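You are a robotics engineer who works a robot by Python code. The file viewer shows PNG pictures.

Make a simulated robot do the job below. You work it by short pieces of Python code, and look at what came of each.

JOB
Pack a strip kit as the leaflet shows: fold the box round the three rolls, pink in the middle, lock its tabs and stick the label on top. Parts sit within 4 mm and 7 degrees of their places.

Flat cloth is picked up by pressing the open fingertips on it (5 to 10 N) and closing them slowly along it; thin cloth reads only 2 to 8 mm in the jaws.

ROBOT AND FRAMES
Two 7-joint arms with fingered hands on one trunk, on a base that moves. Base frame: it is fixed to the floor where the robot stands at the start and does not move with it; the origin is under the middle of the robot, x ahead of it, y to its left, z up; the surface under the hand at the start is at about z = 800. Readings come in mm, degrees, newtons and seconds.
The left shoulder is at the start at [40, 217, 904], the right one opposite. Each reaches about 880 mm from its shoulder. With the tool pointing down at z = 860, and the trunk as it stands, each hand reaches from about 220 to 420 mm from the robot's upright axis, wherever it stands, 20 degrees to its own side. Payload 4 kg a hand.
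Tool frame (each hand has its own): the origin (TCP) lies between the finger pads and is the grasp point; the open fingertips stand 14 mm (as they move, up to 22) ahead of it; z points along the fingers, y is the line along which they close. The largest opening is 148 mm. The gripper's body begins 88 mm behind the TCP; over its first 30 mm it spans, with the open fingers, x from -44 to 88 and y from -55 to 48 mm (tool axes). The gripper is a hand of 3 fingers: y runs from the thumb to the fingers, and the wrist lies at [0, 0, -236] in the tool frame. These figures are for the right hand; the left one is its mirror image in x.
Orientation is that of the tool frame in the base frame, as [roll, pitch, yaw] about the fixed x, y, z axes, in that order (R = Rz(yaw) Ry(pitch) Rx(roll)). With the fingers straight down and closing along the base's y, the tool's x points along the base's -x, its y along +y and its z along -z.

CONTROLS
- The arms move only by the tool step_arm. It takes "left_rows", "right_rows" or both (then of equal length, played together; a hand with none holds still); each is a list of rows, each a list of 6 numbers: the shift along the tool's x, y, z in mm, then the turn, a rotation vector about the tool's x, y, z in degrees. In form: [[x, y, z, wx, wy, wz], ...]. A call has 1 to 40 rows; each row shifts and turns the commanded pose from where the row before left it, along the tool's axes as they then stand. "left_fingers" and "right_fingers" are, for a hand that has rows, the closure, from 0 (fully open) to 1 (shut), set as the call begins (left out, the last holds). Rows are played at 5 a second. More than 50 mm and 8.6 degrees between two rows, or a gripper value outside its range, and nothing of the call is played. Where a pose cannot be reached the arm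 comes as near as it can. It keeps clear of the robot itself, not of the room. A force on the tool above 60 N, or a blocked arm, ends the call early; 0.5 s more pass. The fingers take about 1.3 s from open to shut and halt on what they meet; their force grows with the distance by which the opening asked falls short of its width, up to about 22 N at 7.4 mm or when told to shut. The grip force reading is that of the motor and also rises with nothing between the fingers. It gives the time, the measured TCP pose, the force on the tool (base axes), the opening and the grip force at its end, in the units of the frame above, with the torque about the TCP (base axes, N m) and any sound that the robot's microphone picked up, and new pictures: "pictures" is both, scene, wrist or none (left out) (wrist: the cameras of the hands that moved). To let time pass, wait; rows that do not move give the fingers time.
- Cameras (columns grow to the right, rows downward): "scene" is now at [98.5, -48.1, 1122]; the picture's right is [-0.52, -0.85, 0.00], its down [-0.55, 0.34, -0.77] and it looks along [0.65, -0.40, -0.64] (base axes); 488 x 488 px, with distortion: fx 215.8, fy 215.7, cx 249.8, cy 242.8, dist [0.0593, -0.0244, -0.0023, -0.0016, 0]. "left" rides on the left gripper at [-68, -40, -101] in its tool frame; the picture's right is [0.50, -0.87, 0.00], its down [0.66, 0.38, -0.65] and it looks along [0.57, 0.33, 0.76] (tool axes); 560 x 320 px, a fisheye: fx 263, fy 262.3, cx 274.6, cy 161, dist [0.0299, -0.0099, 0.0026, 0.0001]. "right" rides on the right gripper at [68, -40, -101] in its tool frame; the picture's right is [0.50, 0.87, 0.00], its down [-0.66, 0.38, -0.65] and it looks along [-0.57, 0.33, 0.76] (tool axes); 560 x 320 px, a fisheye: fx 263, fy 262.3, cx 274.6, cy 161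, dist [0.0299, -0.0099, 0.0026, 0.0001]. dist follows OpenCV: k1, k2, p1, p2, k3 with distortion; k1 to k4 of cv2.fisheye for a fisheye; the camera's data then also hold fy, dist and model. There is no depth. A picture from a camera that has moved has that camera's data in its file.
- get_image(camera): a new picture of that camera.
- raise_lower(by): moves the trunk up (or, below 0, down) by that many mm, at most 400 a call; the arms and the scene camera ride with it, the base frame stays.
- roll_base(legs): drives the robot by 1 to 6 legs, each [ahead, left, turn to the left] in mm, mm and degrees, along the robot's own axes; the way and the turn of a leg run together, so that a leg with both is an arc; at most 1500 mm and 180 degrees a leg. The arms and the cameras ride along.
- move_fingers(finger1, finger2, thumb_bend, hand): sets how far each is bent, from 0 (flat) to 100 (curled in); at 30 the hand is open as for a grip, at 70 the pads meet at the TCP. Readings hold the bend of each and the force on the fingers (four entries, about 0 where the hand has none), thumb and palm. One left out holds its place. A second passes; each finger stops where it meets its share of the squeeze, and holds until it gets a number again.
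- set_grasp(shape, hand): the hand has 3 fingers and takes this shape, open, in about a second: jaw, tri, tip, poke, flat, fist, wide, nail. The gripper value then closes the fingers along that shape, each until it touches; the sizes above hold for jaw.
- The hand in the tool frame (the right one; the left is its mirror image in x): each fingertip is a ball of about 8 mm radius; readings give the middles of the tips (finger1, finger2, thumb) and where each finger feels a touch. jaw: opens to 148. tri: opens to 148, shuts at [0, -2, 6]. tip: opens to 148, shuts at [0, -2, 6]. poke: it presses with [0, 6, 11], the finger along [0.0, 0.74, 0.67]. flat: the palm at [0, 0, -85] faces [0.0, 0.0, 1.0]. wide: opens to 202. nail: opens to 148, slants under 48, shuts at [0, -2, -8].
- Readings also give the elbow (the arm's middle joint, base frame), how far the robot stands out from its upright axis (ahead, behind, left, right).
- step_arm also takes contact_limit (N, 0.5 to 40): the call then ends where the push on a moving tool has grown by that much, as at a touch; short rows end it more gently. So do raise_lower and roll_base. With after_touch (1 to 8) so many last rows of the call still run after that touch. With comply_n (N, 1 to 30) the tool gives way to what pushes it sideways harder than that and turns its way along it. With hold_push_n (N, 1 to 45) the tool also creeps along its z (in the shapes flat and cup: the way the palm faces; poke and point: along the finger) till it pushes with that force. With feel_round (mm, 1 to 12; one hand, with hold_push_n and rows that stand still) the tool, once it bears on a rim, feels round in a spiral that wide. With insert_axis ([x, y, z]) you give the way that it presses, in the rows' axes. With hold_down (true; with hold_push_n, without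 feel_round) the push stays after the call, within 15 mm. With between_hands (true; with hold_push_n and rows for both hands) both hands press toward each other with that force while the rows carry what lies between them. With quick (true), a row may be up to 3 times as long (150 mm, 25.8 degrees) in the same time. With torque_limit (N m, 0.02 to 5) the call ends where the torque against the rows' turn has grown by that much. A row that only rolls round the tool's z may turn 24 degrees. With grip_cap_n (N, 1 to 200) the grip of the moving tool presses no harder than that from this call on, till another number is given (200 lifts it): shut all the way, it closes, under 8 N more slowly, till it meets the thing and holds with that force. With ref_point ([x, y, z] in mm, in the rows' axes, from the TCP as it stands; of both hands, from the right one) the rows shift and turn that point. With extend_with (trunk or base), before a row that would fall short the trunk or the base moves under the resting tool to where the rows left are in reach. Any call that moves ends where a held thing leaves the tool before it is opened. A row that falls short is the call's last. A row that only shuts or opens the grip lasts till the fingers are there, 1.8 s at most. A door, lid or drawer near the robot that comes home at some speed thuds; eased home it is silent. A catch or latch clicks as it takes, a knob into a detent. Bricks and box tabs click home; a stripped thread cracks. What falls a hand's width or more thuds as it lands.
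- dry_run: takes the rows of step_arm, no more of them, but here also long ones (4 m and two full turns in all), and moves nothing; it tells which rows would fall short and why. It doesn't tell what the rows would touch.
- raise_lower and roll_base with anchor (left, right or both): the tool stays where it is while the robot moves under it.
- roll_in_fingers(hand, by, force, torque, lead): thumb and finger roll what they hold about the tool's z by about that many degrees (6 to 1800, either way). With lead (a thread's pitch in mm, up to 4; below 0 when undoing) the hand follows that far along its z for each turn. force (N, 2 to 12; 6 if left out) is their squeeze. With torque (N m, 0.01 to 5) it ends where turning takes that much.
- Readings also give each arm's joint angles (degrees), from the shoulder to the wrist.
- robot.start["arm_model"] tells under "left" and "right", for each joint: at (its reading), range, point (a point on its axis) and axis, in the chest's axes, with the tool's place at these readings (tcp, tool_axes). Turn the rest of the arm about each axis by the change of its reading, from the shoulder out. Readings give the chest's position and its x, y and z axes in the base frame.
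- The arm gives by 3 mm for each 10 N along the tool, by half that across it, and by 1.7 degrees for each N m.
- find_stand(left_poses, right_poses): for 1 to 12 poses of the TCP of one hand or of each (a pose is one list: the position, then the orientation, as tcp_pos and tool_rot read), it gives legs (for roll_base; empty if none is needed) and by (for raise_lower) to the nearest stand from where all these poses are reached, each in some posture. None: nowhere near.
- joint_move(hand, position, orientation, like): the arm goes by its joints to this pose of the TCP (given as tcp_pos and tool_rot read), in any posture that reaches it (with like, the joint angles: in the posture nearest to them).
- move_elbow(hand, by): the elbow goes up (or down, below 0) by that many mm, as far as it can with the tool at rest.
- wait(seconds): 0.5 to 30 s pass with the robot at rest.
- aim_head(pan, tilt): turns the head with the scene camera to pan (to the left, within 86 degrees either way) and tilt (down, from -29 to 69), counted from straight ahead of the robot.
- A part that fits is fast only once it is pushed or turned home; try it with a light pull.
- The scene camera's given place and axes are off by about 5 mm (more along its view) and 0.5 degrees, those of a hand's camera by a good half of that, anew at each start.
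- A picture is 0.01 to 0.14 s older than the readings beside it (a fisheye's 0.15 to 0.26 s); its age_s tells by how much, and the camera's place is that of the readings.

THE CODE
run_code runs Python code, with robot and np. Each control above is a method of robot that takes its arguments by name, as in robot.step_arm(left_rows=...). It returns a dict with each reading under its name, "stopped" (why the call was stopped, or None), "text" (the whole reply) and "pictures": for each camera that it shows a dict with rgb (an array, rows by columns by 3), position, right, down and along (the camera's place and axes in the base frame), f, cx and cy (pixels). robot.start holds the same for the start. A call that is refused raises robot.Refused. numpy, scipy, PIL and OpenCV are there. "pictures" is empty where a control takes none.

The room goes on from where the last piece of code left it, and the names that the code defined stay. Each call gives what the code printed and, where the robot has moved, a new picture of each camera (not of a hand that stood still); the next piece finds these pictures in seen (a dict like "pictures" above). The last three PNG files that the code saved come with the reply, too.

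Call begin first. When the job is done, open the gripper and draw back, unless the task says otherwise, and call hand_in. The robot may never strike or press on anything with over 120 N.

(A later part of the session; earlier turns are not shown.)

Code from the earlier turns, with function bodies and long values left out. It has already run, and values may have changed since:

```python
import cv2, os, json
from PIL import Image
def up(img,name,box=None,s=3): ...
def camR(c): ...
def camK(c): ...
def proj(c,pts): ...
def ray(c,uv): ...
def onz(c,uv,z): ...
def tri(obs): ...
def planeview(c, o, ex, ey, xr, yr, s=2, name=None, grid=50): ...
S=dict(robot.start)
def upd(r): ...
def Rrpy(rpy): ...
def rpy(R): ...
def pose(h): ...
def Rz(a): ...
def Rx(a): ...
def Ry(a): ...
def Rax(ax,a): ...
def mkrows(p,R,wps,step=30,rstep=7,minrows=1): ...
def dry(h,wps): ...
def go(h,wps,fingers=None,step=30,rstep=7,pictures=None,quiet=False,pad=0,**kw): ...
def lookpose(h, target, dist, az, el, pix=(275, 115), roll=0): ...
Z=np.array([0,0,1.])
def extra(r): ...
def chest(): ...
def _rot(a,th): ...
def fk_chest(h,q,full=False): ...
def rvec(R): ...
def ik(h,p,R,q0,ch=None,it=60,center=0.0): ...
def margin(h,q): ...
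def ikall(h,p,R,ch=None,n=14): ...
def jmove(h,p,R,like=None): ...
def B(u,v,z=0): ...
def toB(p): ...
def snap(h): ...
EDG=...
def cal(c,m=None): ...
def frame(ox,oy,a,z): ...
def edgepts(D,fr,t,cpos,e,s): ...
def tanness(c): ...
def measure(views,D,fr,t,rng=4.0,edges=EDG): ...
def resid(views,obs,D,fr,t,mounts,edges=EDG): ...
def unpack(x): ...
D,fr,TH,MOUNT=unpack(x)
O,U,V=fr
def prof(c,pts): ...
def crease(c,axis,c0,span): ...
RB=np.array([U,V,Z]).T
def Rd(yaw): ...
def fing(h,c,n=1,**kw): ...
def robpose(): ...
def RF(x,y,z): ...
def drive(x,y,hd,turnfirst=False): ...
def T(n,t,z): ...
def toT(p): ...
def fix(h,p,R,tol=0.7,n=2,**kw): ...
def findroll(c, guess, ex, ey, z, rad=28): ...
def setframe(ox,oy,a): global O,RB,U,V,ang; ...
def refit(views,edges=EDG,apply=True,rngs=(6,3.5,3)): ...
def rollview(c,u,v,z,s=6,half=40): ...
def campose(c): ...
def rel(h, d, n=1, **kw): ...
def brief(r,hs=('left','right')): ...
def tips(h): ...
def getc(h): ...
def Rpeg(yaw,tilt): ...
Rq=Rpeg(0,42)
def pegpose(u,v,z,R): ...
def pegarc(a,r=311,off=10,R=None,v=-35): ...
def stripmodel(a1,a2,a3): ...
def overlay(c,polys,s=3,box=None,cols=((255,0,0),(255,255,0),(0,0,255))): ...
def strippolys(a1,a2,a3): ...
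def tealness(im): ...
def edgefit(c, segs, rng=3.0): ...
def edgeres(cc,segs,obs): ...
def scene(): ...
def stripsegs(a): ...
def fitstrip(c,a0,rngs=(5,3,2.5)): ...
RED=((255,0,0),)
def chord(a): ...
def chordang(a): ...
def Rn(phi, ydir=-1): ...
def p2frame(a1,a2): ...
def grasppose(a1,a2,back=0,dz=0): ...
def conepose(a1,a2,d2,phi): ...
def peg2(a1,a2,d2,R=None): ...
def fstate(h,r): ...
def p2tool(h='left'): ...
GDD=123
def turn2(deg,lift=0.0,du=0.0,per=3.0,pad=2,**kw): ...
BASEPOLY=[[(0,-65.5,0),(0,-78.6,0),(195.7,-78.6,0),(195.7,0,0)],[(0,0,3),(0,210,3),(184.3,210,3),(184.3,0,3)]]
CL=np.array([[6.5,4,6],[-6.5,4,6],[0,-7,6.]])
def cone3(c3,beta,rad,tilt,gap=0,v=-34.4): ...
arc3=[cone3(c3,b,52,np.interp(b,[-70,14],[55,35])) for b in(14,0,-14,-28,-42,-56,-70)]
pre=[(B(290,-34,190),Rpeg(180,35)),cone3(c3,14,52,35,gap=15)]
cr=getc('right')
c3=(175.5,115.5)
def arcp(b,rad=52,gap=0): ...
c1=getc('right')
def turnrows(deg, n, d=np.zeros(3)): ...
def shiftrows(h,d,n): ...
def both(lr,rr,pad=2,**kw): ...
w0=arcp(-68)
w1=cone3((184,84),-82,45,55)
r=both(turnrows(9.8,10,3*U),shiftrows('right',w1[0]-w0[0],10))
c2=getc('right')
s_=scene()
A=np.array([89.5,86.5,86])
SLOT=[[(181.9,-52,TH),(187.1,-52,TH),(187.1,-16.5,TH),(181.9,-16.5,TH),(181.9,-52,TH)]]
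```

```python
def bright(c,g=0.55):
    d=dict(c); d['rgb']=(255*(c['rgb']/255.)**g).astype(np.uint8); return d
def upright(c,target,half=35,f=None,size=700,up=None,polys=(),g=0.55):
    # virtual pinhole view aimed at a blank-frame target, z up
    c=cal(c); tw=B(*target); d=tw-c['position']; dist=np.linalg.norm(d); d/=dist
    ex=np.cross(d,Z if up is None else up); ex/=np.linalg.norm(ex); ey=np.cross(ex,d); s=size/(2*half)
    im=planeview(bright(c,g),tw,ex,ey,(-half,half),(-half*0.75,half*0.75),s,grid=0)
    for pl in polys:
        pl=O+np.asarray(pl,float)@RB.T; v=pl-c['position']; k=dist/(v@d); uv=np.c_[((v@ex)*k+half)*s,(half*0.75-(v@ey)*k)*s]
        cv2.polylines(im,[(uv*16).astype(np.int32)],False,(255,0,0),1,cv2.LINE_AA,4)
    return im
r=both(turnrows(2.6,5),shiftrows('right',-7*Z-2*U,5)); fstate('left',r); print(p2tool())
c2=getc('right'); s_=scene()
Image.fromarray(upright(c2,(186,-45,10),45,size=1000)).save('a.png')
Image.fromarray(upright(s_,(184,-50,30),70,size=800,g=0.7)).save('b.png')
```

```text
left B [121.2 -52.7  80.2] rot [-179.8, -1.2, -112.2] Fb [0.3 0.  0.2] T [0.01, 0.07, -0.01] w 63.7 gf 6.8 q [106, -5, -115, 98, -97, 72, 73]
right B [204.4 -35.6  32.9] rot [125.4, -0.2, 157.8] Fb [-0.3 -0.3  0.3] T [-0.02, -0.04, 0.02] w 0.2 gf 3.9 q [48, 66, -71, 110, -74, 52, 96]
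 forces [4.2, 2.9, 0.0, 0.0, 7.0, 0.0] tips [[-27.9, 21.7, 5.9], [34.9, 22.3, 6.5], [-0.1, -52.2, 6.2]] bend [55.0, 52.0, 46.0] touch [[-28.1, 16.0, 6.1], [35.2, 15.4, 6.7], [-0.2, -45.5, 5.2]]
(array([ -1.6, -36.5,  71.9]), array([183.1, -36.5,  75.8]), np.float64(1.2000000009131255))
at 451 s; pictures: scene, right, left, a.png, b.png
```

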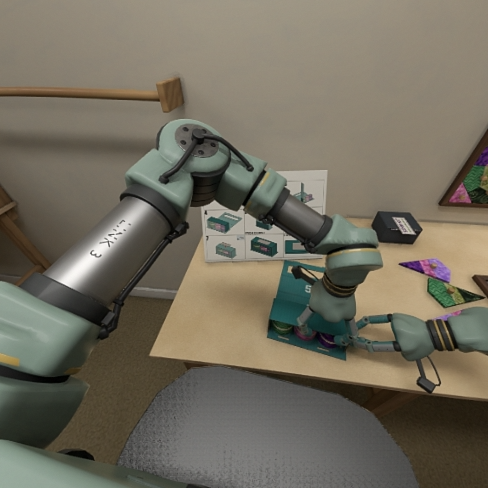

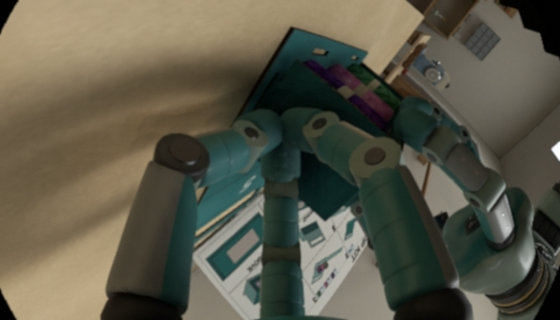

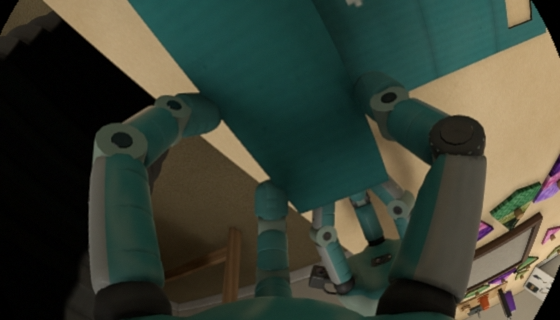

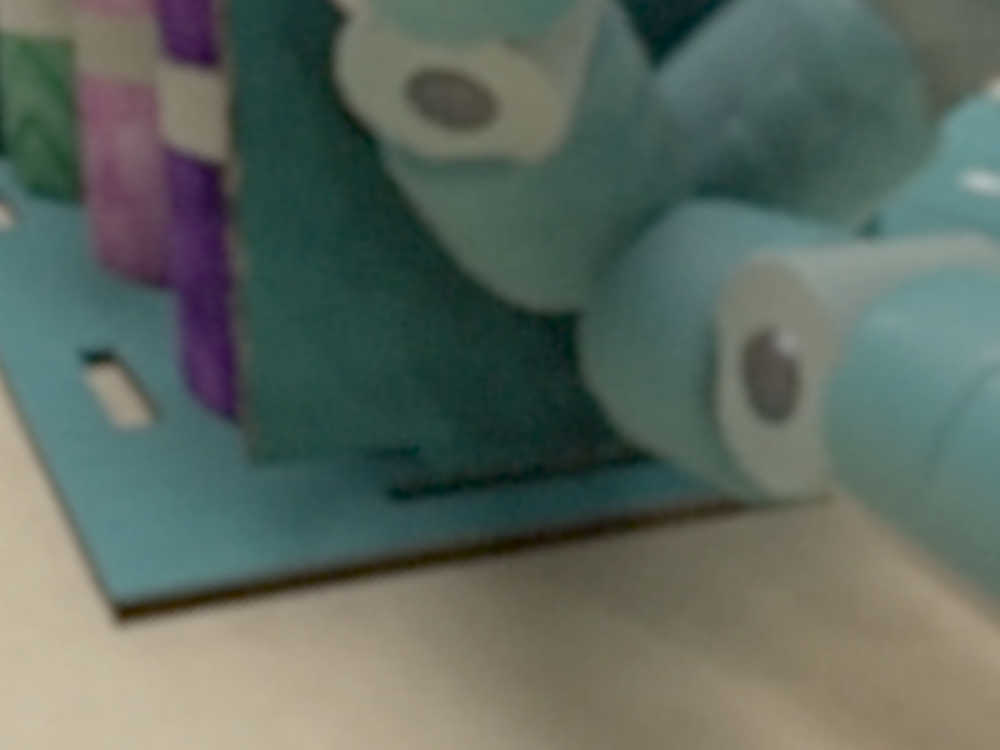

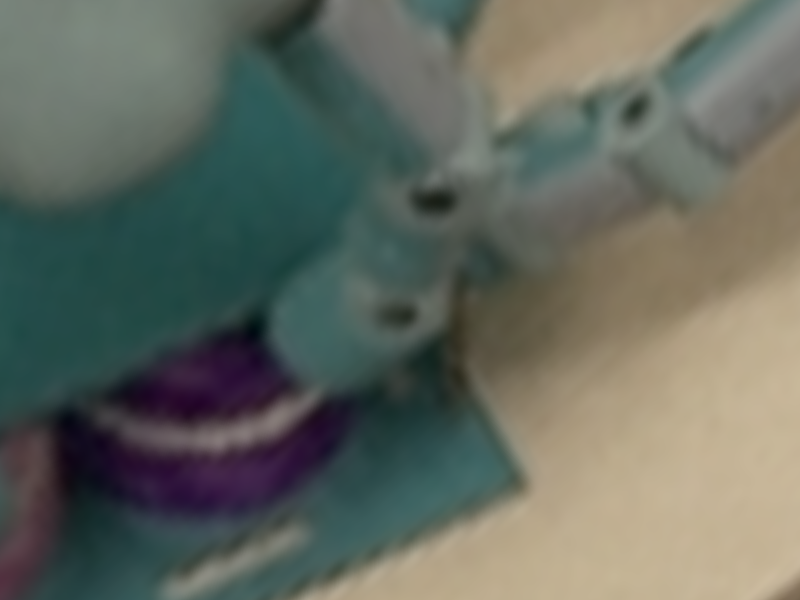

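```python
def upray(c,target,half,size,px):
    c=cal(c); tw=B(*target); d=tw-c['position']; d/=np.linalg.norm(d); ex=np.cross(d,Z); ex/=np.linalg.norm(ex); ey=np.cross(ex,d); s=size/(2*half)
    p=tw+(px[0]/s-half)*ex+(half*0.75-px[1]/s)*ey; v=p-c['position']; return toB(c['position']),RB.T@v/np.linalg.norm(v)
def rayshift(ry,P):  # shift that makes the ray pass through P
    o,v=ry; P=np.asarray(P,float); return (P-o)-v*((P-o)@v)
def tri2(rays):
    A_=np.zeros((3,3));b=np.zeros(3)
    for o,v in rays: M=np.eye(3)-np.outer(v,v);A_+=M;b+=M@o
    p=np.linalg.solve(A_,b); return p,[round(float(np.linalg.norm(rayshift(r_,p))),1) for r_ in rays]
fr_=lambda px: upray(c2,(186,-45,10),45,1000,px); fs_=lambda px: upray(s_,(184,-50,30),70,800,px)
sr=rayshift(fr_((115,605)),(195.7,-78.6,TH)); sr2=rayshift(fr_((392,499)),(187.1,-52,TH)); ss=rayshift(fs_((523,485)),(195.7,-78.6,TH)); print(sr,sr2,ss)
o,v=fr_((255,463)); o2,v2=fs_((457,388))
print(tri2([(o+sr,v),(o2+ss,v2)]))
for vv in(-64.5,-65.5,-66.5): print(vv,o+sr+v*(vv-(o+sr)[1])/v[1])
o,v=fr_((422,468))
for uu in(186,188,190,192): print('tab',o+sr+v*(uu-(o+sr)[0])/v[0])
print(tips('right'))
```

```text
[-1.   3.7  3.3] [0.3 3.9 2.6] [2.5 0.6 1. ]
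(array([191.7, -63.4,  12.3]), [2.8, 2.8])
-64.5 [186.2 -64.5   8.9]
-65.5 [190.  -65.5  10.4]
-66.5 [193.8 -66.5  11.9]
tab [186.  -49.3   5.9]
tab [188.  -50.1   6.8]
tab [190.  -50.8   7.6]
tab [192.  -51.6   8.5]
[[197.3 -41.4  31.5]
 [196.4 -29.8  31.5]
 [203.9 -36.   22.8]]
at 451 s; pictures: none, as the robot has not moved
```

```python
r=both(turnrows(1.7,4,0.6*V),shiftrows('right',-1.0*U,4)); fstate('left',r); print(p2tool())
ims=[upright(getc('right'),(186,-45,10),40,size=600)]
for i in range(2):
    r=rel('right',-1.3*U,2,pad=2); brief(r,('right',)); fstate('right',r)
    ims.append(upright(getc('right'),(186,-45,10),40,size=600))
ims.append(upright(scene(),(184,-50,30),70,size=600,g=0.7))
Image.fromarray(np.vstack([np.hstack(ims[:2]),np.hstack(ims[2:])])).save('a.png'); fstate('left',r)
```

```text
left B [120.2 -52.   78.3] rot [-179.9, 0.4, -112.3] Fb [-1.7 -0.8  2.7] T [0.0, 0.02, -0.01] w 63.6 gf 7.8 q [106, -6, -116, 97, -97, 73, 72]
right B [204.6 -35.3  33.7] rot [125.4, -0.2, 157.8] Fb [ 1.1 -0.9  0.7] T [0.01, 0.0, -0.01] w 0.2 gf 4.4 q [48, 66, -71, 110, -74, 52, 96]
 forces [4.6, 3.2, 0.0, 0.0, 6.8, 0.1] tips [[-27.9, 21.7, 5.9], [34.9, 22.3, 6.5], [-0.6, -50.6, 5.4]] bend [55.0, 52.0, 46.0] touch [[-28.3, 15.2, 6.6], [34.8, 15.8, 5.8], [-0.4, -45.7, 5.7]]
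(array([ -2.8, -35.5,  73.4]), array([181.9, -35.8,  72.1]), np.float64(-0.40000058228213065))
right B [201.5 -35.   33.1] rot [125.3, -0.1, 157.7] Fb [ 0.6 -0.3  0. ] T [0.02, 0.0, -0.02] w 0.2 gf 4.0 q [48, 66, -71, 110, -75, 52, 97]
  >> heard: click
 forces [0.0, 0.1, 0.1, 0.1, 0.1, 0.0] tips [[5.8, 2.9, 6.6], [-5.8, 3.5, 7.3], [0.3, -8.0, 6.2]] bend [70.0, 70.0, 70.0] touch None
right B [201.3 -35.1  32.6] rot [125.3, -0.1, 157.7] Fb [ 0.8 -0.4  1.1] T [0.0, -0.02, -0.01] w 0.2 gf 3.7 q [48, 66, -71, 110, -75, 52, 97]
 forces [0.0, 0.0, 0.1, 0.1, 0.0, 0.0] tips [[5.8, 2.9, 6.6], [-5.8, 3.5, 7.3], [0.3, -8.0, 6.2]] bend [70.0, 70.0, 70.0] touch None
 forces [4.2, 3.0, 0.0, 0.0, 7.1, 0.1] tips [[-27.9, 21.7, 5.9], [35.0, 24.0, 7.1], [-0.6, -50.6, 5.4]] bend [55.0, 52.0, 46.0] touch [[-28.3, 16.2, 6.3], [35.7, 15.7, 6.1], [0.5, -45.4, 6.1]]
at 454 s; pictures: scene, left, a.png
```

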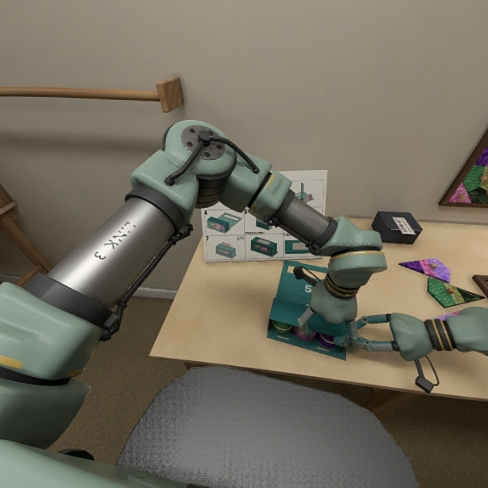

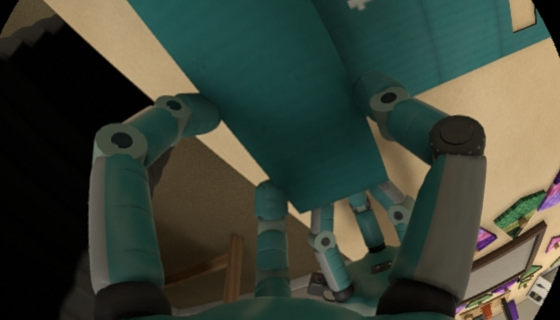

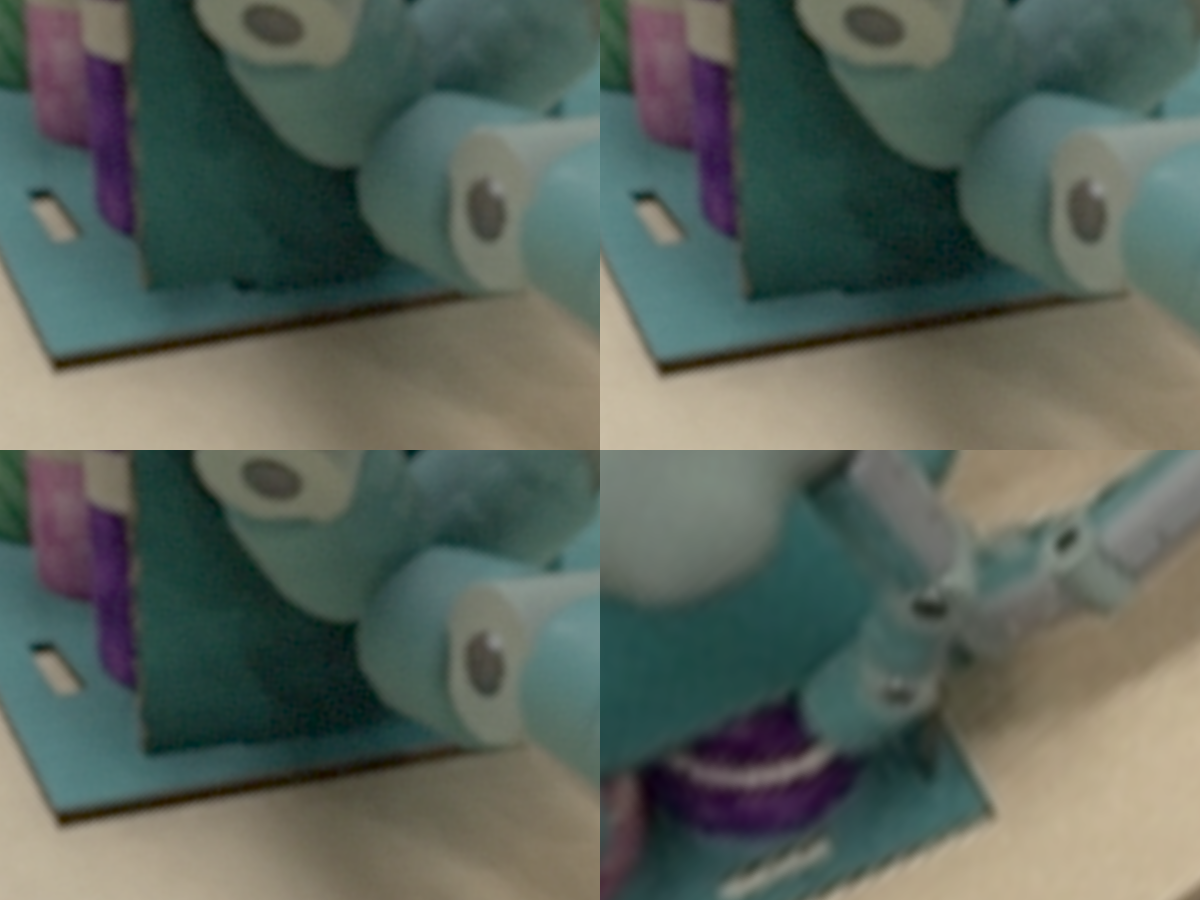

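```python
r=rel('right',35*U+10*Z,4,pad=1)
r=fing('left',0.3,3); brief(r,('left',)); fstate('left',r)
r=rel('left',60*Z,5); brief(r,('left',))
r=go('left',[(B(40,-40,190),Rd(290))],step=30,fingers=0.0)
t=lookpose('right',B(130,-35,35),300,40,35,pix=(275,130)); go('right',[(pose('right')[0]+60*Z+20*U,pose('right')[1]),t],step=30,fingers=0.0)
cr=snap('right'); s_=scene()
Image.fromarray(upright(cr,(110,-35,35),120,size=1000,g=0.7,polys=strippolys(90,90,90)+BASEPOLY)).save('a.png')
Image.fromarray(upright(s_,(92,-35,35),140,size=900,g=0.8)).save('b.png')
```

```text
left B [121.6 -50.2  77.1] rot [-179.8, 0.4, -112.3] Fb [-0.1  0.5 -0.1] T [0.02, 0.0, -0.01] w 102.6 gf 0.0 q [106, -6, -116, 97, -97, 73, 72]
 forces [0.0, 0.0, 0.1, 0.0, 0.0, 0.0] tips [[-50.5, 30.5, 5.7], [51.2, 29.6, 5.7], [-0.2, -60.2, 5.5]] bend [42.0, 42.0, 43.0] touch None
left B [121.6 -51.6 136.7] rot [-179.8, 0.4, -112.3] Fb [0.2 0.7 0. ] T [-0.03, 0.01, -0.01] w 102.6 gf 0.0 q [112, -4, -111, 98, -92, 78, 68]
left B [ 39.  -40.1 190. ] rot [-179.8, 0.1, -92.2] Fb [ 1.  -0.3  0.1] T [-0.02, 0.03, -0.02] w 147.4 gf 0.0 q [118, 9, -111, 106, -90, 82, 80]
right B [250.7 -96.1 141.5] rot [169.0, 17.9, -171.8] Fb [-0.4  0.6 -0.3] T [0.0, 0.02, 0.03] w 147.9 gf 0.2 q [75, 71, -71, 144, -122, 92, 108]
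at 463 s; pictures: scene, right, left, a.png, b.png
```

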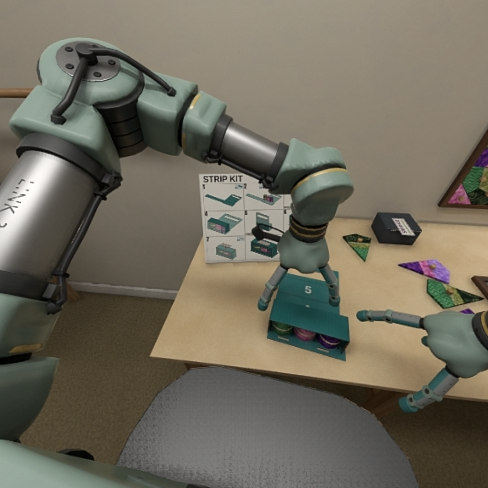

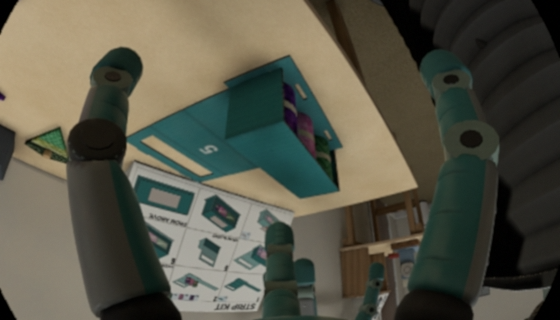

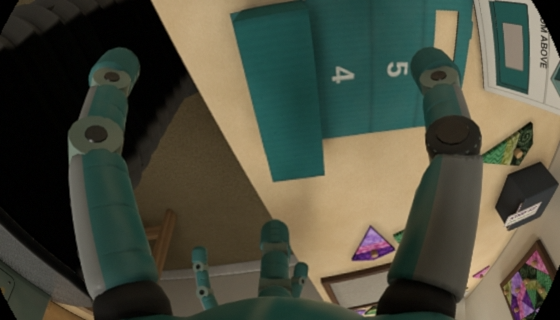

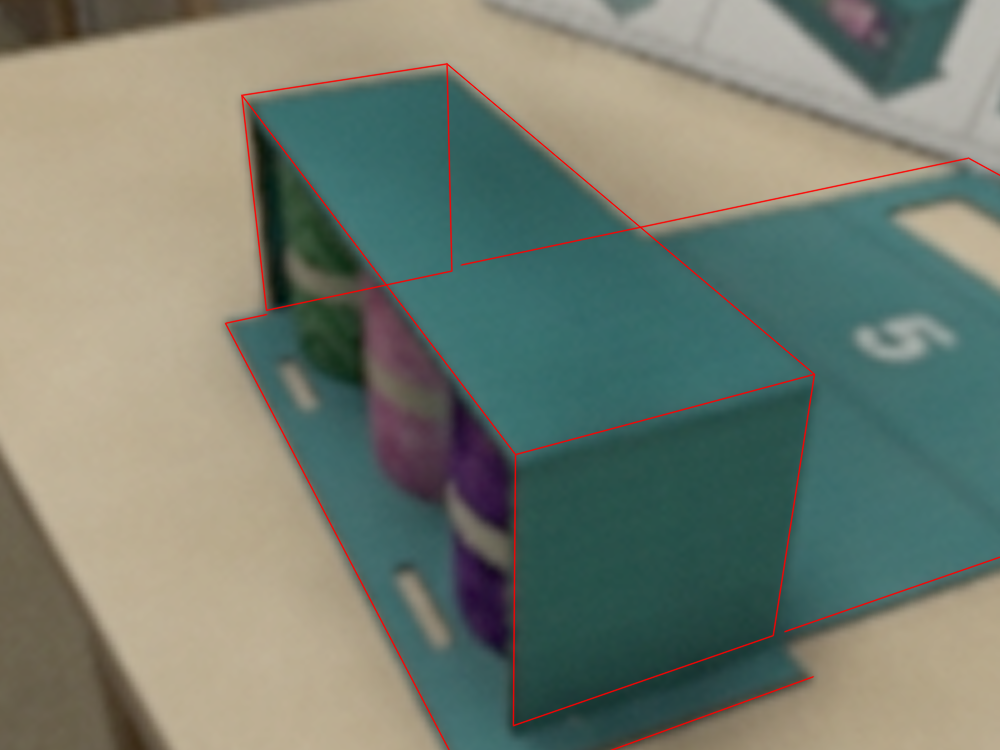

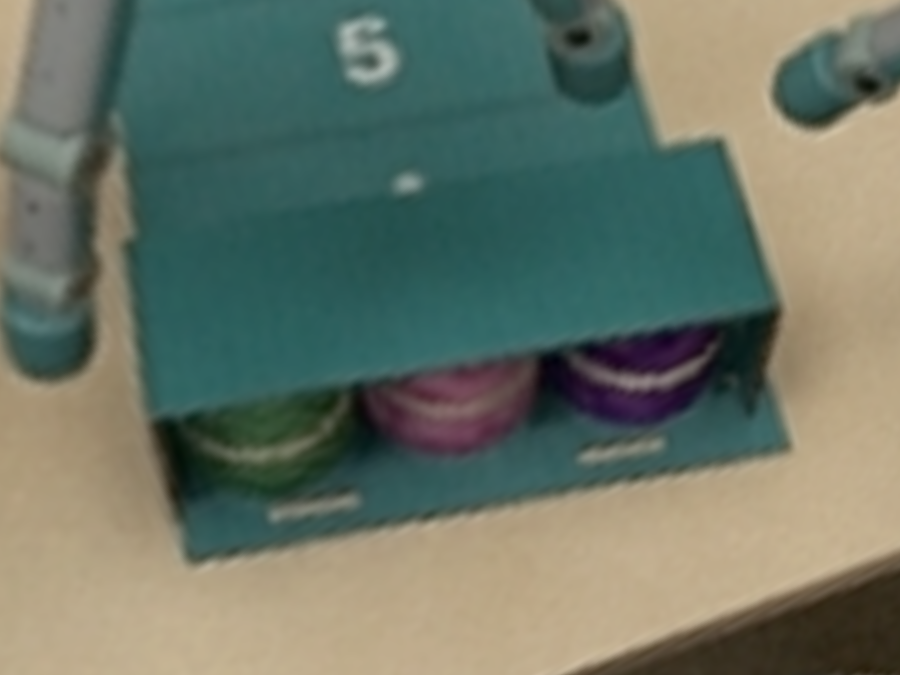

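```python
r=go('left',[(B(-90,40,190),Rd(330))],step=35,quiet=True)
upd(robot.set_grasp(shape='poke',hand='left'))
r=go('left',[pegpose(-70,105,70,Rq)],step=25)
wR=[(B(240,0,170),Rd(250)),(B(200,150,150),Rd(330)),(B(180.5,172,90),Rd(0))]
print(dry('right',wR+[(B(180.5,172,0),Rd(0))]))
upd(robot.set_grasp(shape='nail',hand='right'))
r=go('right',wR,step=30,fingers=0.7,pad=2); fstate('right',r)
FLAPE=[e for e in EDG if e[0] in('Lf','ve','vt','wu0','wu1','wv0','wv1') or (e[0] is None and e[1]=='u')]
c=snap('right'); refit([c],edges=FLAPE,apply=False)
planeview(cal(c),B(0,0,TH),U,V,(100,260),(100,240),6,'a.png',grid=10);
```

```text
left B [-77.3 105.9  72.2] rot [138.2, 0.0, -22.1] Fb [ 0.7  0.7 -0.3] T [0.0, 0.05, -0.02] w 0.0 gf 0.2 q [84, 35, -100, 76, -69, 63, 93]
every row is in reach
right fingertips at the last pose, as now bent (base frame): [[514.0, -478.0, 796.0], [382.0, -425.0, 795.0], [494.0, -337.0, 795.0]]
right B [180.3 169.2  89.7] rot [180.0, -0.4, -22.1] Fb [-0.2  0.6  0.7] T [-0.01, -0.01, -0.02] w 46.9 gf 0.1 q [94, 24, -104, 68, -111, 95, -72]
 forces [0.0, 0.0, 0.0, 0.0, 0.0, 0.0] tips [[26.0, 15.1, -8.2], [-26.6, 14.7, -7.9], [0.5, -30.8, -7.9]] bend [62.0, 62.0, 50.0] touch None
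fit n 93 med 0.17 centre shift (u,v) [-4.73, -1.47] dang -0.32
at 476 s; pictures: scene, right, left, a.png
```

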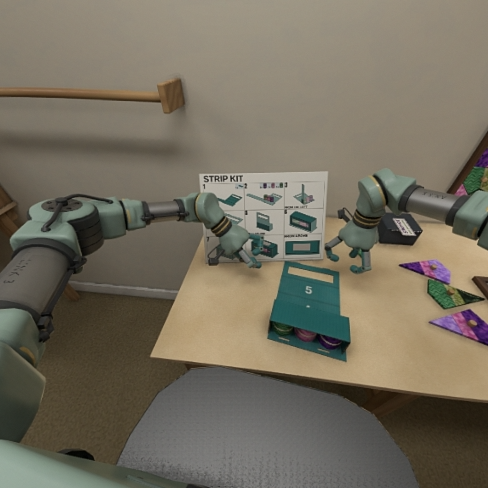

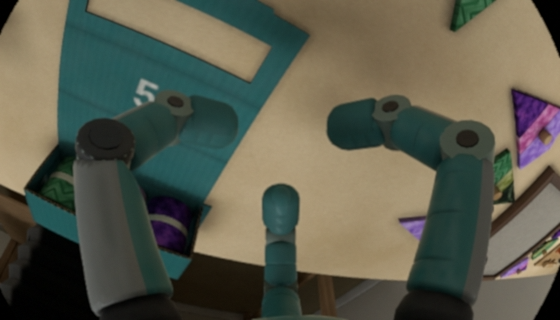

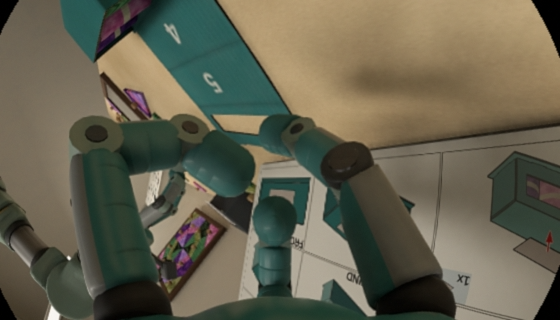

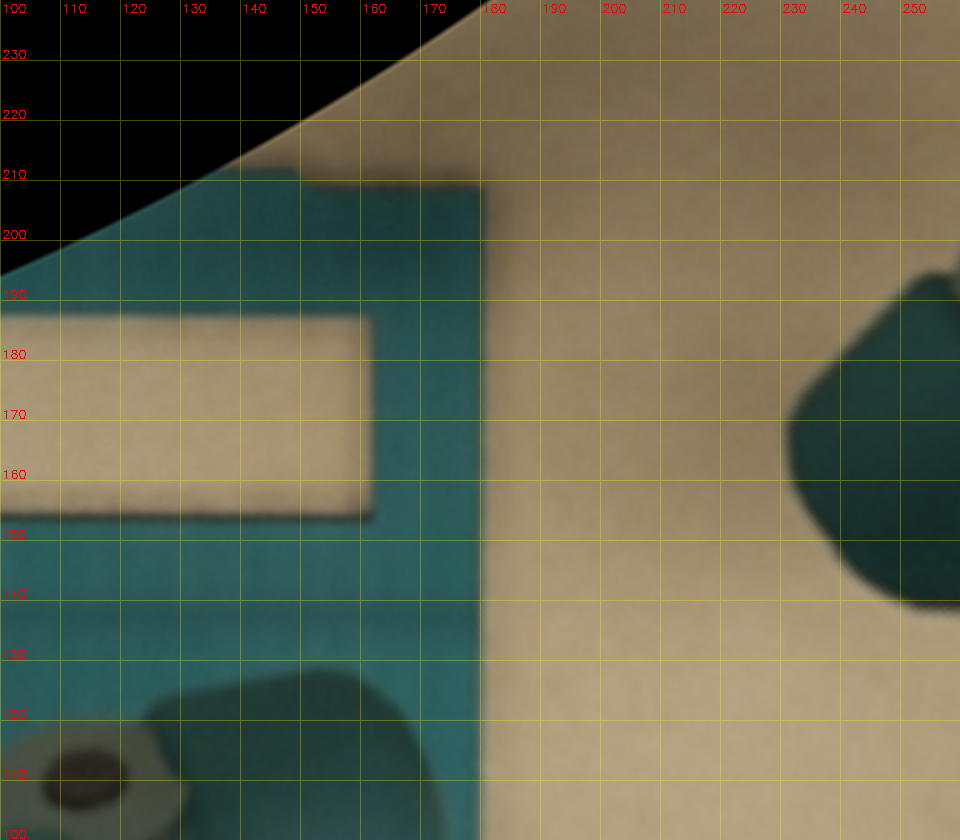

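```python
r=go('right',[(B(176.8,170.5,40),Rd(0)),(B(176.8,170.5,11),Rd(0))],step=12,pad=2); print(tips('right'))
c=snap('right'); refit([c],edges=FLAPE,apply=False); print(toB(campose(c)[0]))
a=planeview(cal(c),B(0,0,TH),U,V,(120,230),(120,220),5,grid=10)
zt=toB(campose(c)[0])[2]+8
b=planeview(cal(c),B(0,0,zt),U,V,(120,230),(120,220),5,grid=10)
for t_ in tips('right'): cv2.circle(b,(int((t_[0]-120)*5),int((220-t_[1])*5)),40,(255,0,0),1)
Image.fromarray(np.hstack([a,b])).save('a.png')
```

```text
right B [177.3 169.7  11.7] rot [179.8, 0.2, -22.0] Fb [ 0.4 -0.4 -0.3] T [-0.04, -0.01, -0.02] w 46.9 gf 0.1 q [86, 22, -104, 64, -112, 88, -70]
[[192.3 195.7  19.9]
 [192.  143.1  19.7]
 [146.4 170.1  19.5]]
fit n 67 med 0.11 centre shift (u,v) [-2.78, -1.82] dang -0.51
[178.1 170.1  12. ]
at 479 s; pictures: scene, right, a.png
```

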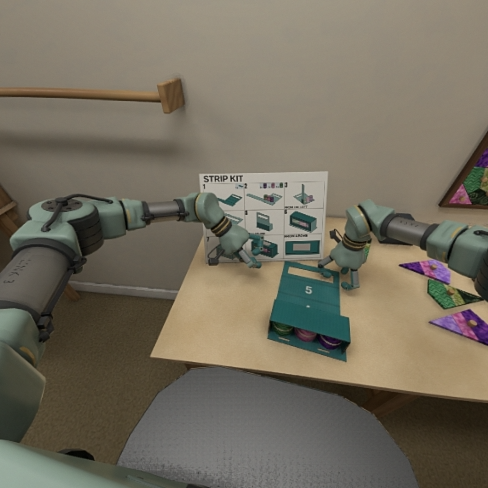

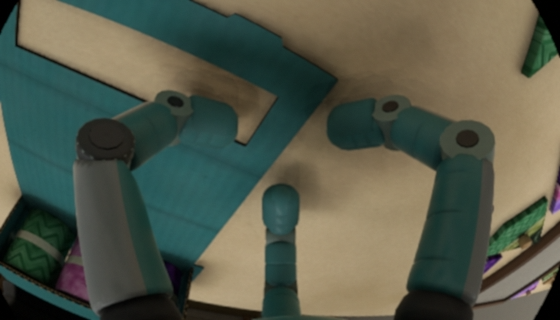

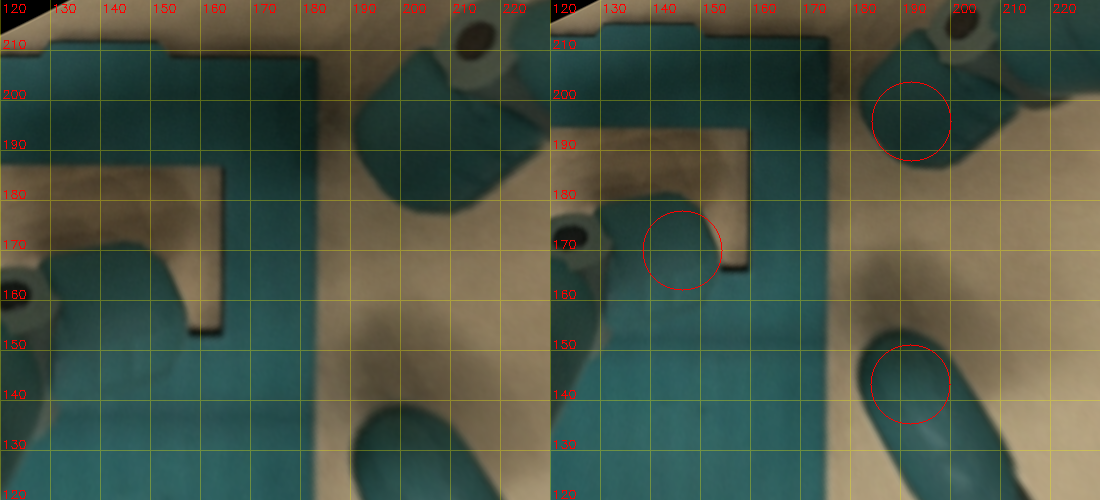

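```python
rel('right',3*U+0.5*V-3*Z,2)
r=rel('right',-14*Z,12,contact_limit=2); brief(r,('right',)); fstate('right',r)
r=upd(robot.step_arm(right_rows=[[0]*6]*4,hold_push_n=3)); brief(r,('right',)); fstate('right',r)
c=getc('right'); a=planeview(bright(cal(c),0.7),B(0,0,TH),U,V,(120,230),(120,220),5,grid=10)
r=upd(robot.step_arm(right_rows=[[0]*6]*8,right_fingers=1.0,grip_cap_n=5,hold_push_n=3)); brief(r,('right',)); fstate('right',r)
c=getc('right'); b=planeview(bright(cal(c),0.7),B(0,0,TH),U,V,(120,230),(120,220),5,grid=10)
Image.fromarray(np.hstack([a,b])).save('a.png')
```

```text
right B [179.4 170.3  -1.1] rot [179.8, 0.2, -22.0] Fb [-0.2  0.1 -0.4] T [-0.01, -0.01, 0.03] w 40.9 gf 3.9 q [85, 22, -104, 62, -112, 87, -71]
  >> stopped in row 12 (right hand): the force on the tool changed by as much as was asked; the commanded pose now lies on the row's line, as far along as the tool got
 forces [0.0, 0.0, 0.0, 0.0, 0.1, 0.1] tips [[22.3, 13.1, -10.6], [-23.1, 12.5, -9.9], [0.5, -28.9, -9.2]] bend [65.0, 65.0, 51.0] touch None
right B [181.3 171.8  -1.7] rot [179.8, 0.1, -22.0] Fb [1.4 0.8 3.4] T [-0.02, 0.0, -0.01] w 43.7 gf 0.1 q [84, 22, -104, 62, -112, 87, -71]
 forces [1.1, 1.7, 0.1, 0.0, 0.4, 0.0] tips [[26.0, 15.1, -8.9], [-26.1, 15.1, -8.1], [0.3, -29.7, -8.3]] bend [62.0, 62.0, 51.0] touch [[24.0, 11.2, -0.2], [-23.9, 12.3, -0.7], [0.3, -30.1, 0.3]]
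right B [181.4 172.3  -1.5] rot [179.8, 0.1, -22.0] Fb [0.8 1.2 3.2] T [0.02, 0.02, -0.01] w 19.9 gf 5.0 q [85, 22, -104, 62, -112, 87, -71]
 forces [4.5, 1.9, 0.1, 0.1, 6.2, 0.0] tips [[10.7, 7.3, -8.8], [-13.3, 9.2, -9.4], [0.5, -20.9, -8.5]] bend [72.0, 71.0, 56.0] touch [[7.3, 1.3, -0.5], [-11.1, 1.3, -2.0], [0.3, -16.1, -3.6]]
at 486 s; pictures: scene, right, a.png
```

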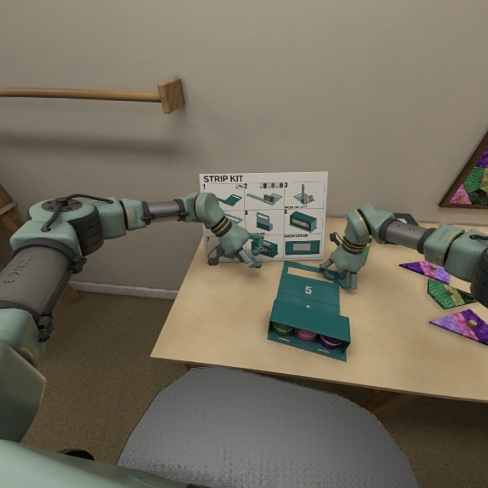

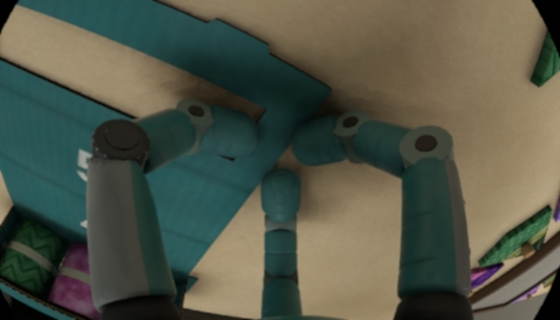

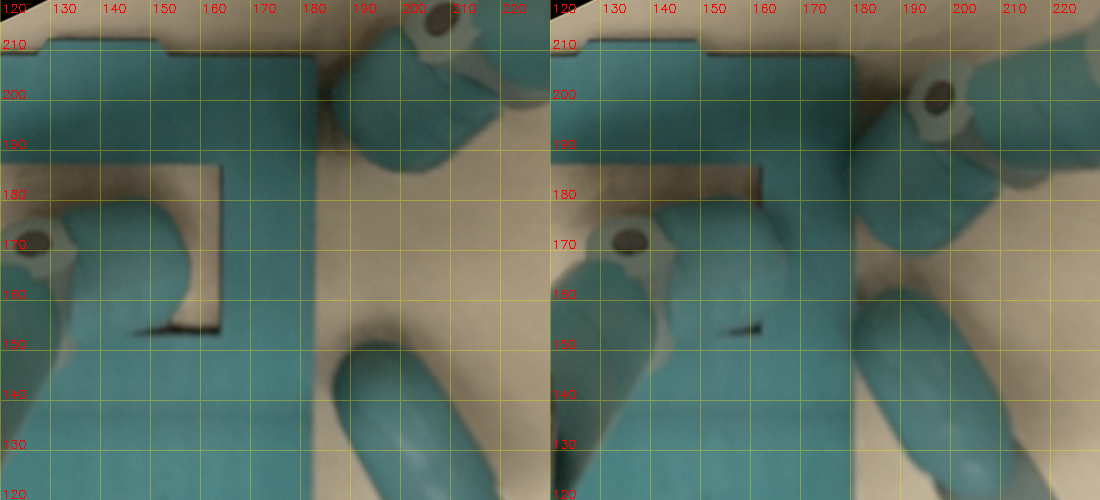

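```python
def flapmodel(a4,a5,a6):
    p=[np.array([0,1.5])]; a=0
    for L,da in((72.5,a4),(67.7,a5),(70.2,a6)):
        a+=da; p.append(p[-1]+L*np.array([np.cos(np.radians(a)),np.sin(np.radians(a))]))
    return np.array(p)
def flappolys(a4,a5,a6):
    p=flapmodel(a4,a5,a6); return [[(u,y,z) for y,z in p] for u in(0,184.3)]+[[(0,y,z),(184.3,y,z)] for y,z in p]
def barpt(t4):
    p=flapmodel(t4,0.58*t4,0.19*t4); return p[2]+(p[3]-p[2])*32/70.2,1.77*t4
def liftrows(t0,t1,n):
    p,R=pose('right'); rows=[]; ts=np.linspace(t0,t1,n+1)
    for i in range(n):
        (a,sa),(b,sb)=barpt(ts[i]),barpt(ts[i+1]); d=(b-a)[0]*V+(b-a)[1]*Z
        rows.append([float(x) for x in R.T@d]+[0,float(sb-sa),0]); R=R@Ry(sb-sa)
    return rows
r=upd(robot.step_arm(right_rows=liftrows(0,4.3,4)+[[0]*6]*3)); brief(r,('right',)); fstate('right',r)
cl=getc('left'); s_=scene()
Image.fromarray(upright(cl,(20,120,10),110,size=900,g=0.8,polys=flappolys(4,2.3,0.8))).save('a.png')
Image.fromarray(upright(s_,(92,80,10),170,size=900,g=0.8)).save('b.png')
```

```text
right B [179.8 169.1  16. ] rot [179.8, -7.3, -22.2] Fb [ 1.   0.2 -1.4] T [0.0, 0.01, -0.02] w 18.6 gf 4.4 q [87, 26, -104, 75, -119, 82, -58]
 forces [4.0, 2.0, 0.0, 0.0, 5.3, 0.0] tips [[10.5, 7.9, -9.1], [-13.4, 7.8, -10.3], [0.0, -21.3, -8.1]] bend [73.0, 72.0, 56.0] touch [[7.1, 1.3, -0.9], [-10.4, 0.6, -1.3], [2.2, -17.0, 0.5]]
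at 488 s; pictures: scene, right, a.png, b.png
```

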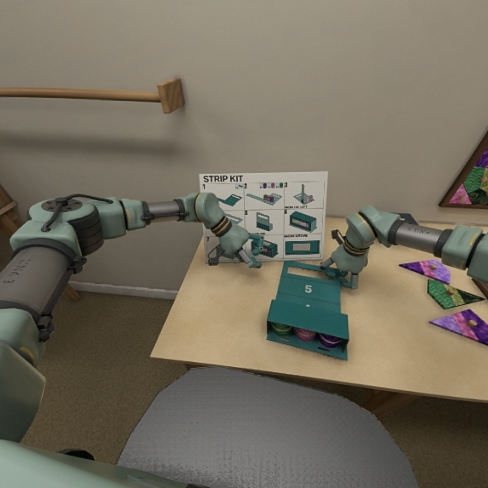

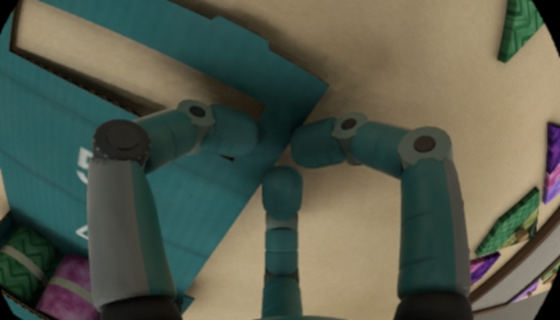

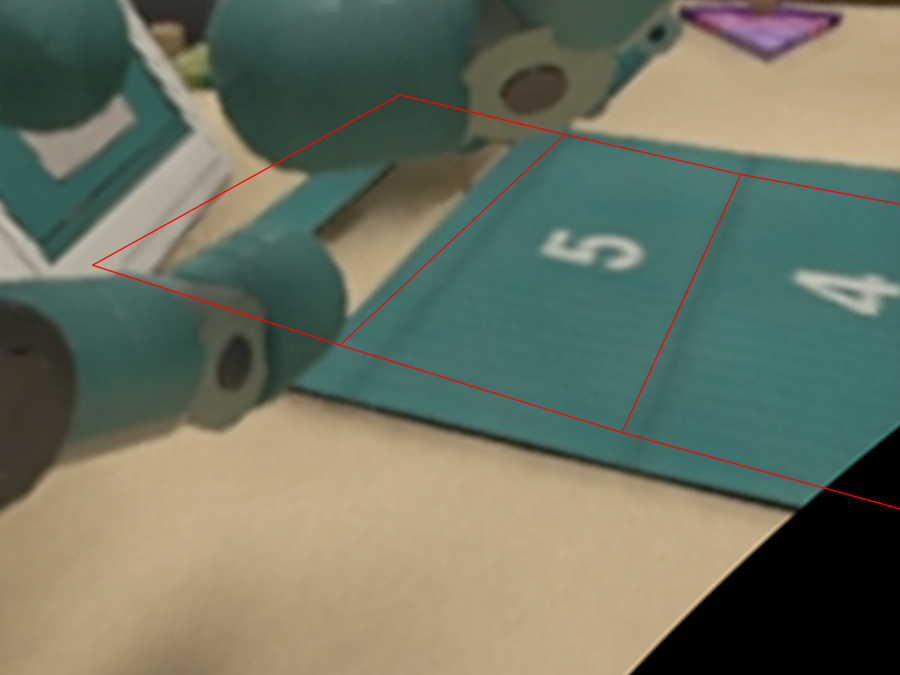

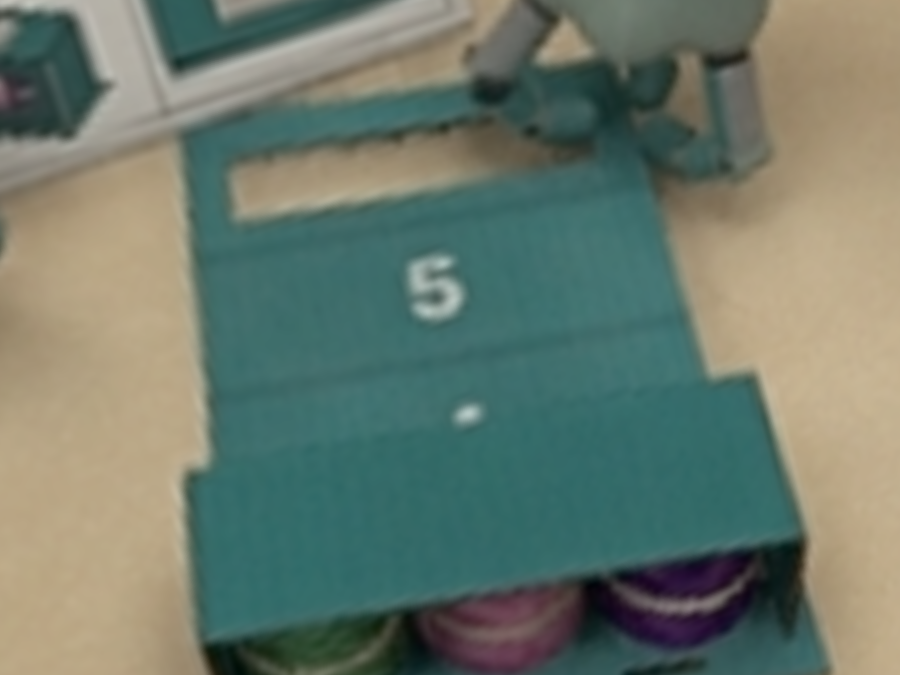

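```python
r=upd(robot.wait(seconds=4)); brief(r)
s_=scene(); cr=getc('right')
BOXP=[[(0,-65.5,73),(186,-65.5,73),(186,-3.3,73),(0,-3.3,73),(0,-65.5,73)],[(0,-65.5,73),(0,-65.5,0)],[(186,-65.5,73),(186,-65.5,3)],[(0,-65.5,0),(0,-78.6,0),(195.7,-78.6,0),(195.7,0,0)]]
Image.fromarray(upright(s_,(92,30,20),190,size=1100,g=0.8,polys=BOXP+flappolys(0,0,0))).save('a.png')
Image.fromarray(upright(cr,(92,0,20),150,size=1000,g=0.7,polys=BOXP+flappolys(0,0,0))).save('b.png')
```

```text
left B [-77.8 105.6  71.8] rot [138.2, 0.0, -22.1] Fb [-0.5 -0.7  0.2] T [-0.02, 0.01, -0.01] w 0.0 gf 0.1 q [84, 35, -100, 77, -69, 63, 93]
right B [179.6 168.8  16.2] rot [179.7, -7.4, -22.2] Fb [-0.5  0.8  0.1] T [-0.02, -0.01, 0.0] w 18.6 gf 5.4 q [87, 26, -104, 75, -119, 82, -58]
at 492 s; pictures: scene, a.png, b.png
```

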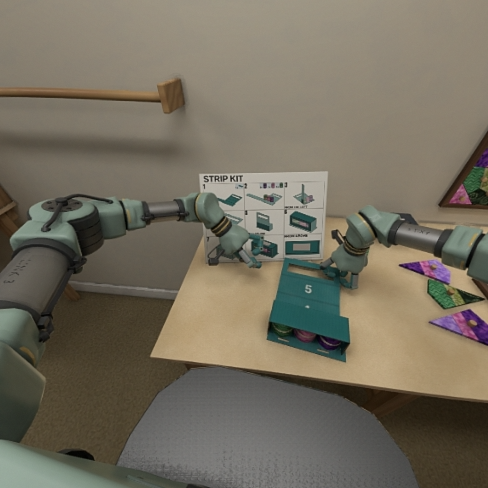

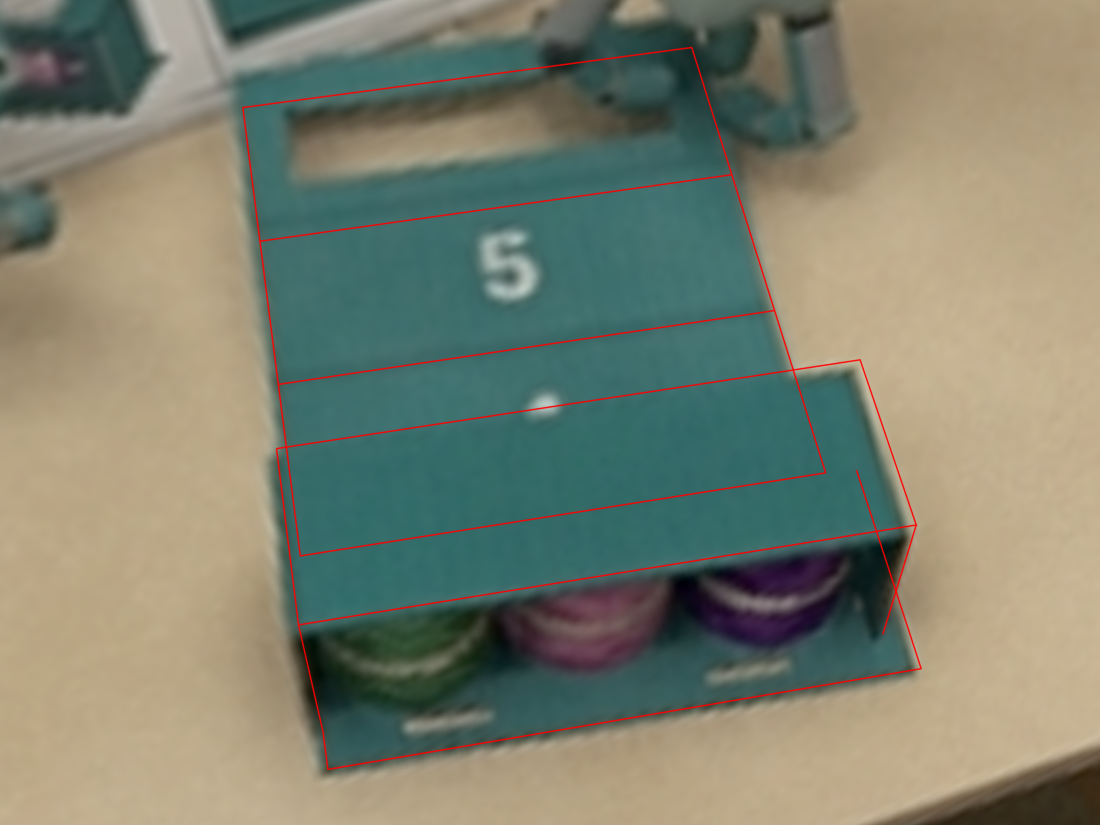

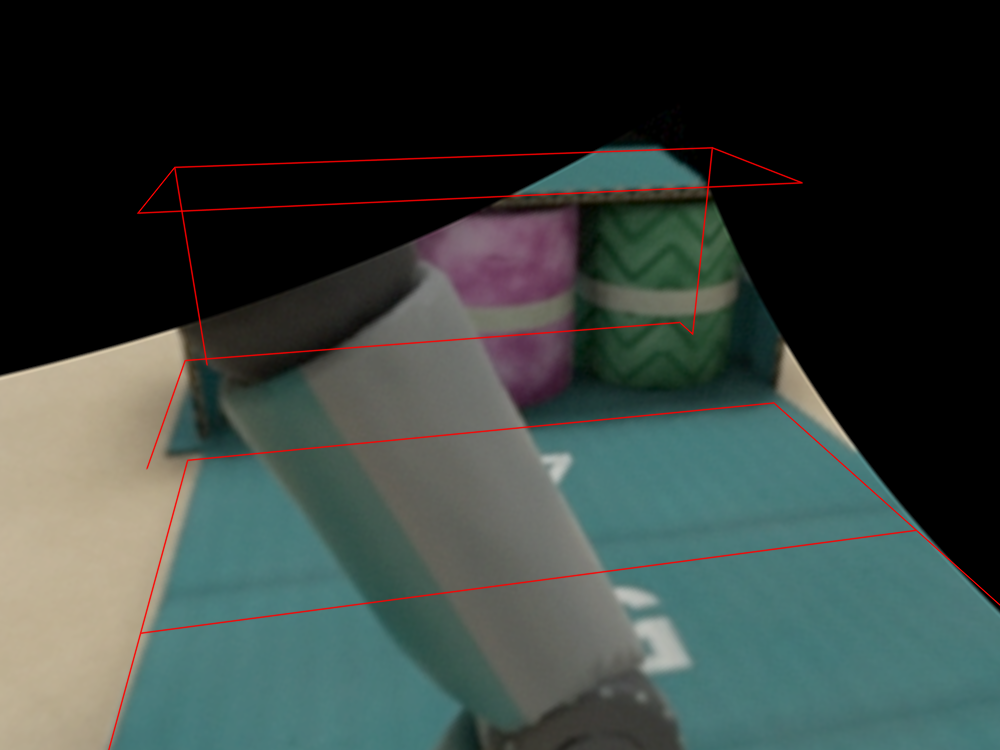

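```python
cl0=getc('left')
r=upd(robot.step_arm(right_rows=liftrows(4.3,8,20)+[[0]*6]*10)); brief(r,('right',)); fstate('right',r)
r=upd(robot.step_arm(right_rows=liftrows(8,11,18)+[[0]*6]*12)); brief(r,('right',)); fstate('right',r)
cl=getc('left'); s_=scene()
Image.fromarray(np.hstack([upright(cl0,(20,120,10),110,size=650,g=0.8,polys=flappolys(4,2.3,0.8)),upright(cl,(20,120,10),110,size=650,g=0.8,polys=flappolys(11,6.4,2.1))])).save('a.png')
Image.fromarray(upright(s_,(92,30,20),190,size=1000,g=0.8,polys=BOXP+flappolys(11,6.4,2.1))).save('b.png')
```

```text
right B [179.2 165.9  31.1] rot [180.0, -13.9, -22.3] Fb [-0.2  0.4 -0.9] T [-0.01, -0.01, 0.03] w 18.5 gf 4.9 q [88, 30, -105, 85, -126, 80, -49]
 forces [4.3, 1.7, 0.1, 0.0, 6.0, 0.1] tips [[10.1, 8.3, -8.0], [-13.9, 7.9, -9.1], [0.0, -21.3, -8.1]] bend [73.0, 71.0, 56.0] touch [[7.7, 1.2, -1.0], [-10.8, 1.1, -2.4], [0.4, -17.3, -1.3]]
right B [179.9 164.2  42.5] rot [179.6, -19.3, -22.1] Fb [ 0.5  0.3 -0.6] T [0.01, 0.03, 0.0] w 18.5 gf 5.1 q [89, 32, -105, 92, -133, 79, -42]
 forces [4.1, 2.0, 0.0, 0.0, 6.2, 0.0] tips [[10.1, 8.3, -8.0], [-13.9, 7.9, -9.1], [0.0, -21.3, -8.1]] bend [73.0, 71.0, 56.0] touch [[6.5, 0.2, -0.8], [-10.6, 1.0, -1.5], [-0.1, -16.6, -1.3]]
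at 504 s; pictures: scene, right, a.png, b.png
```

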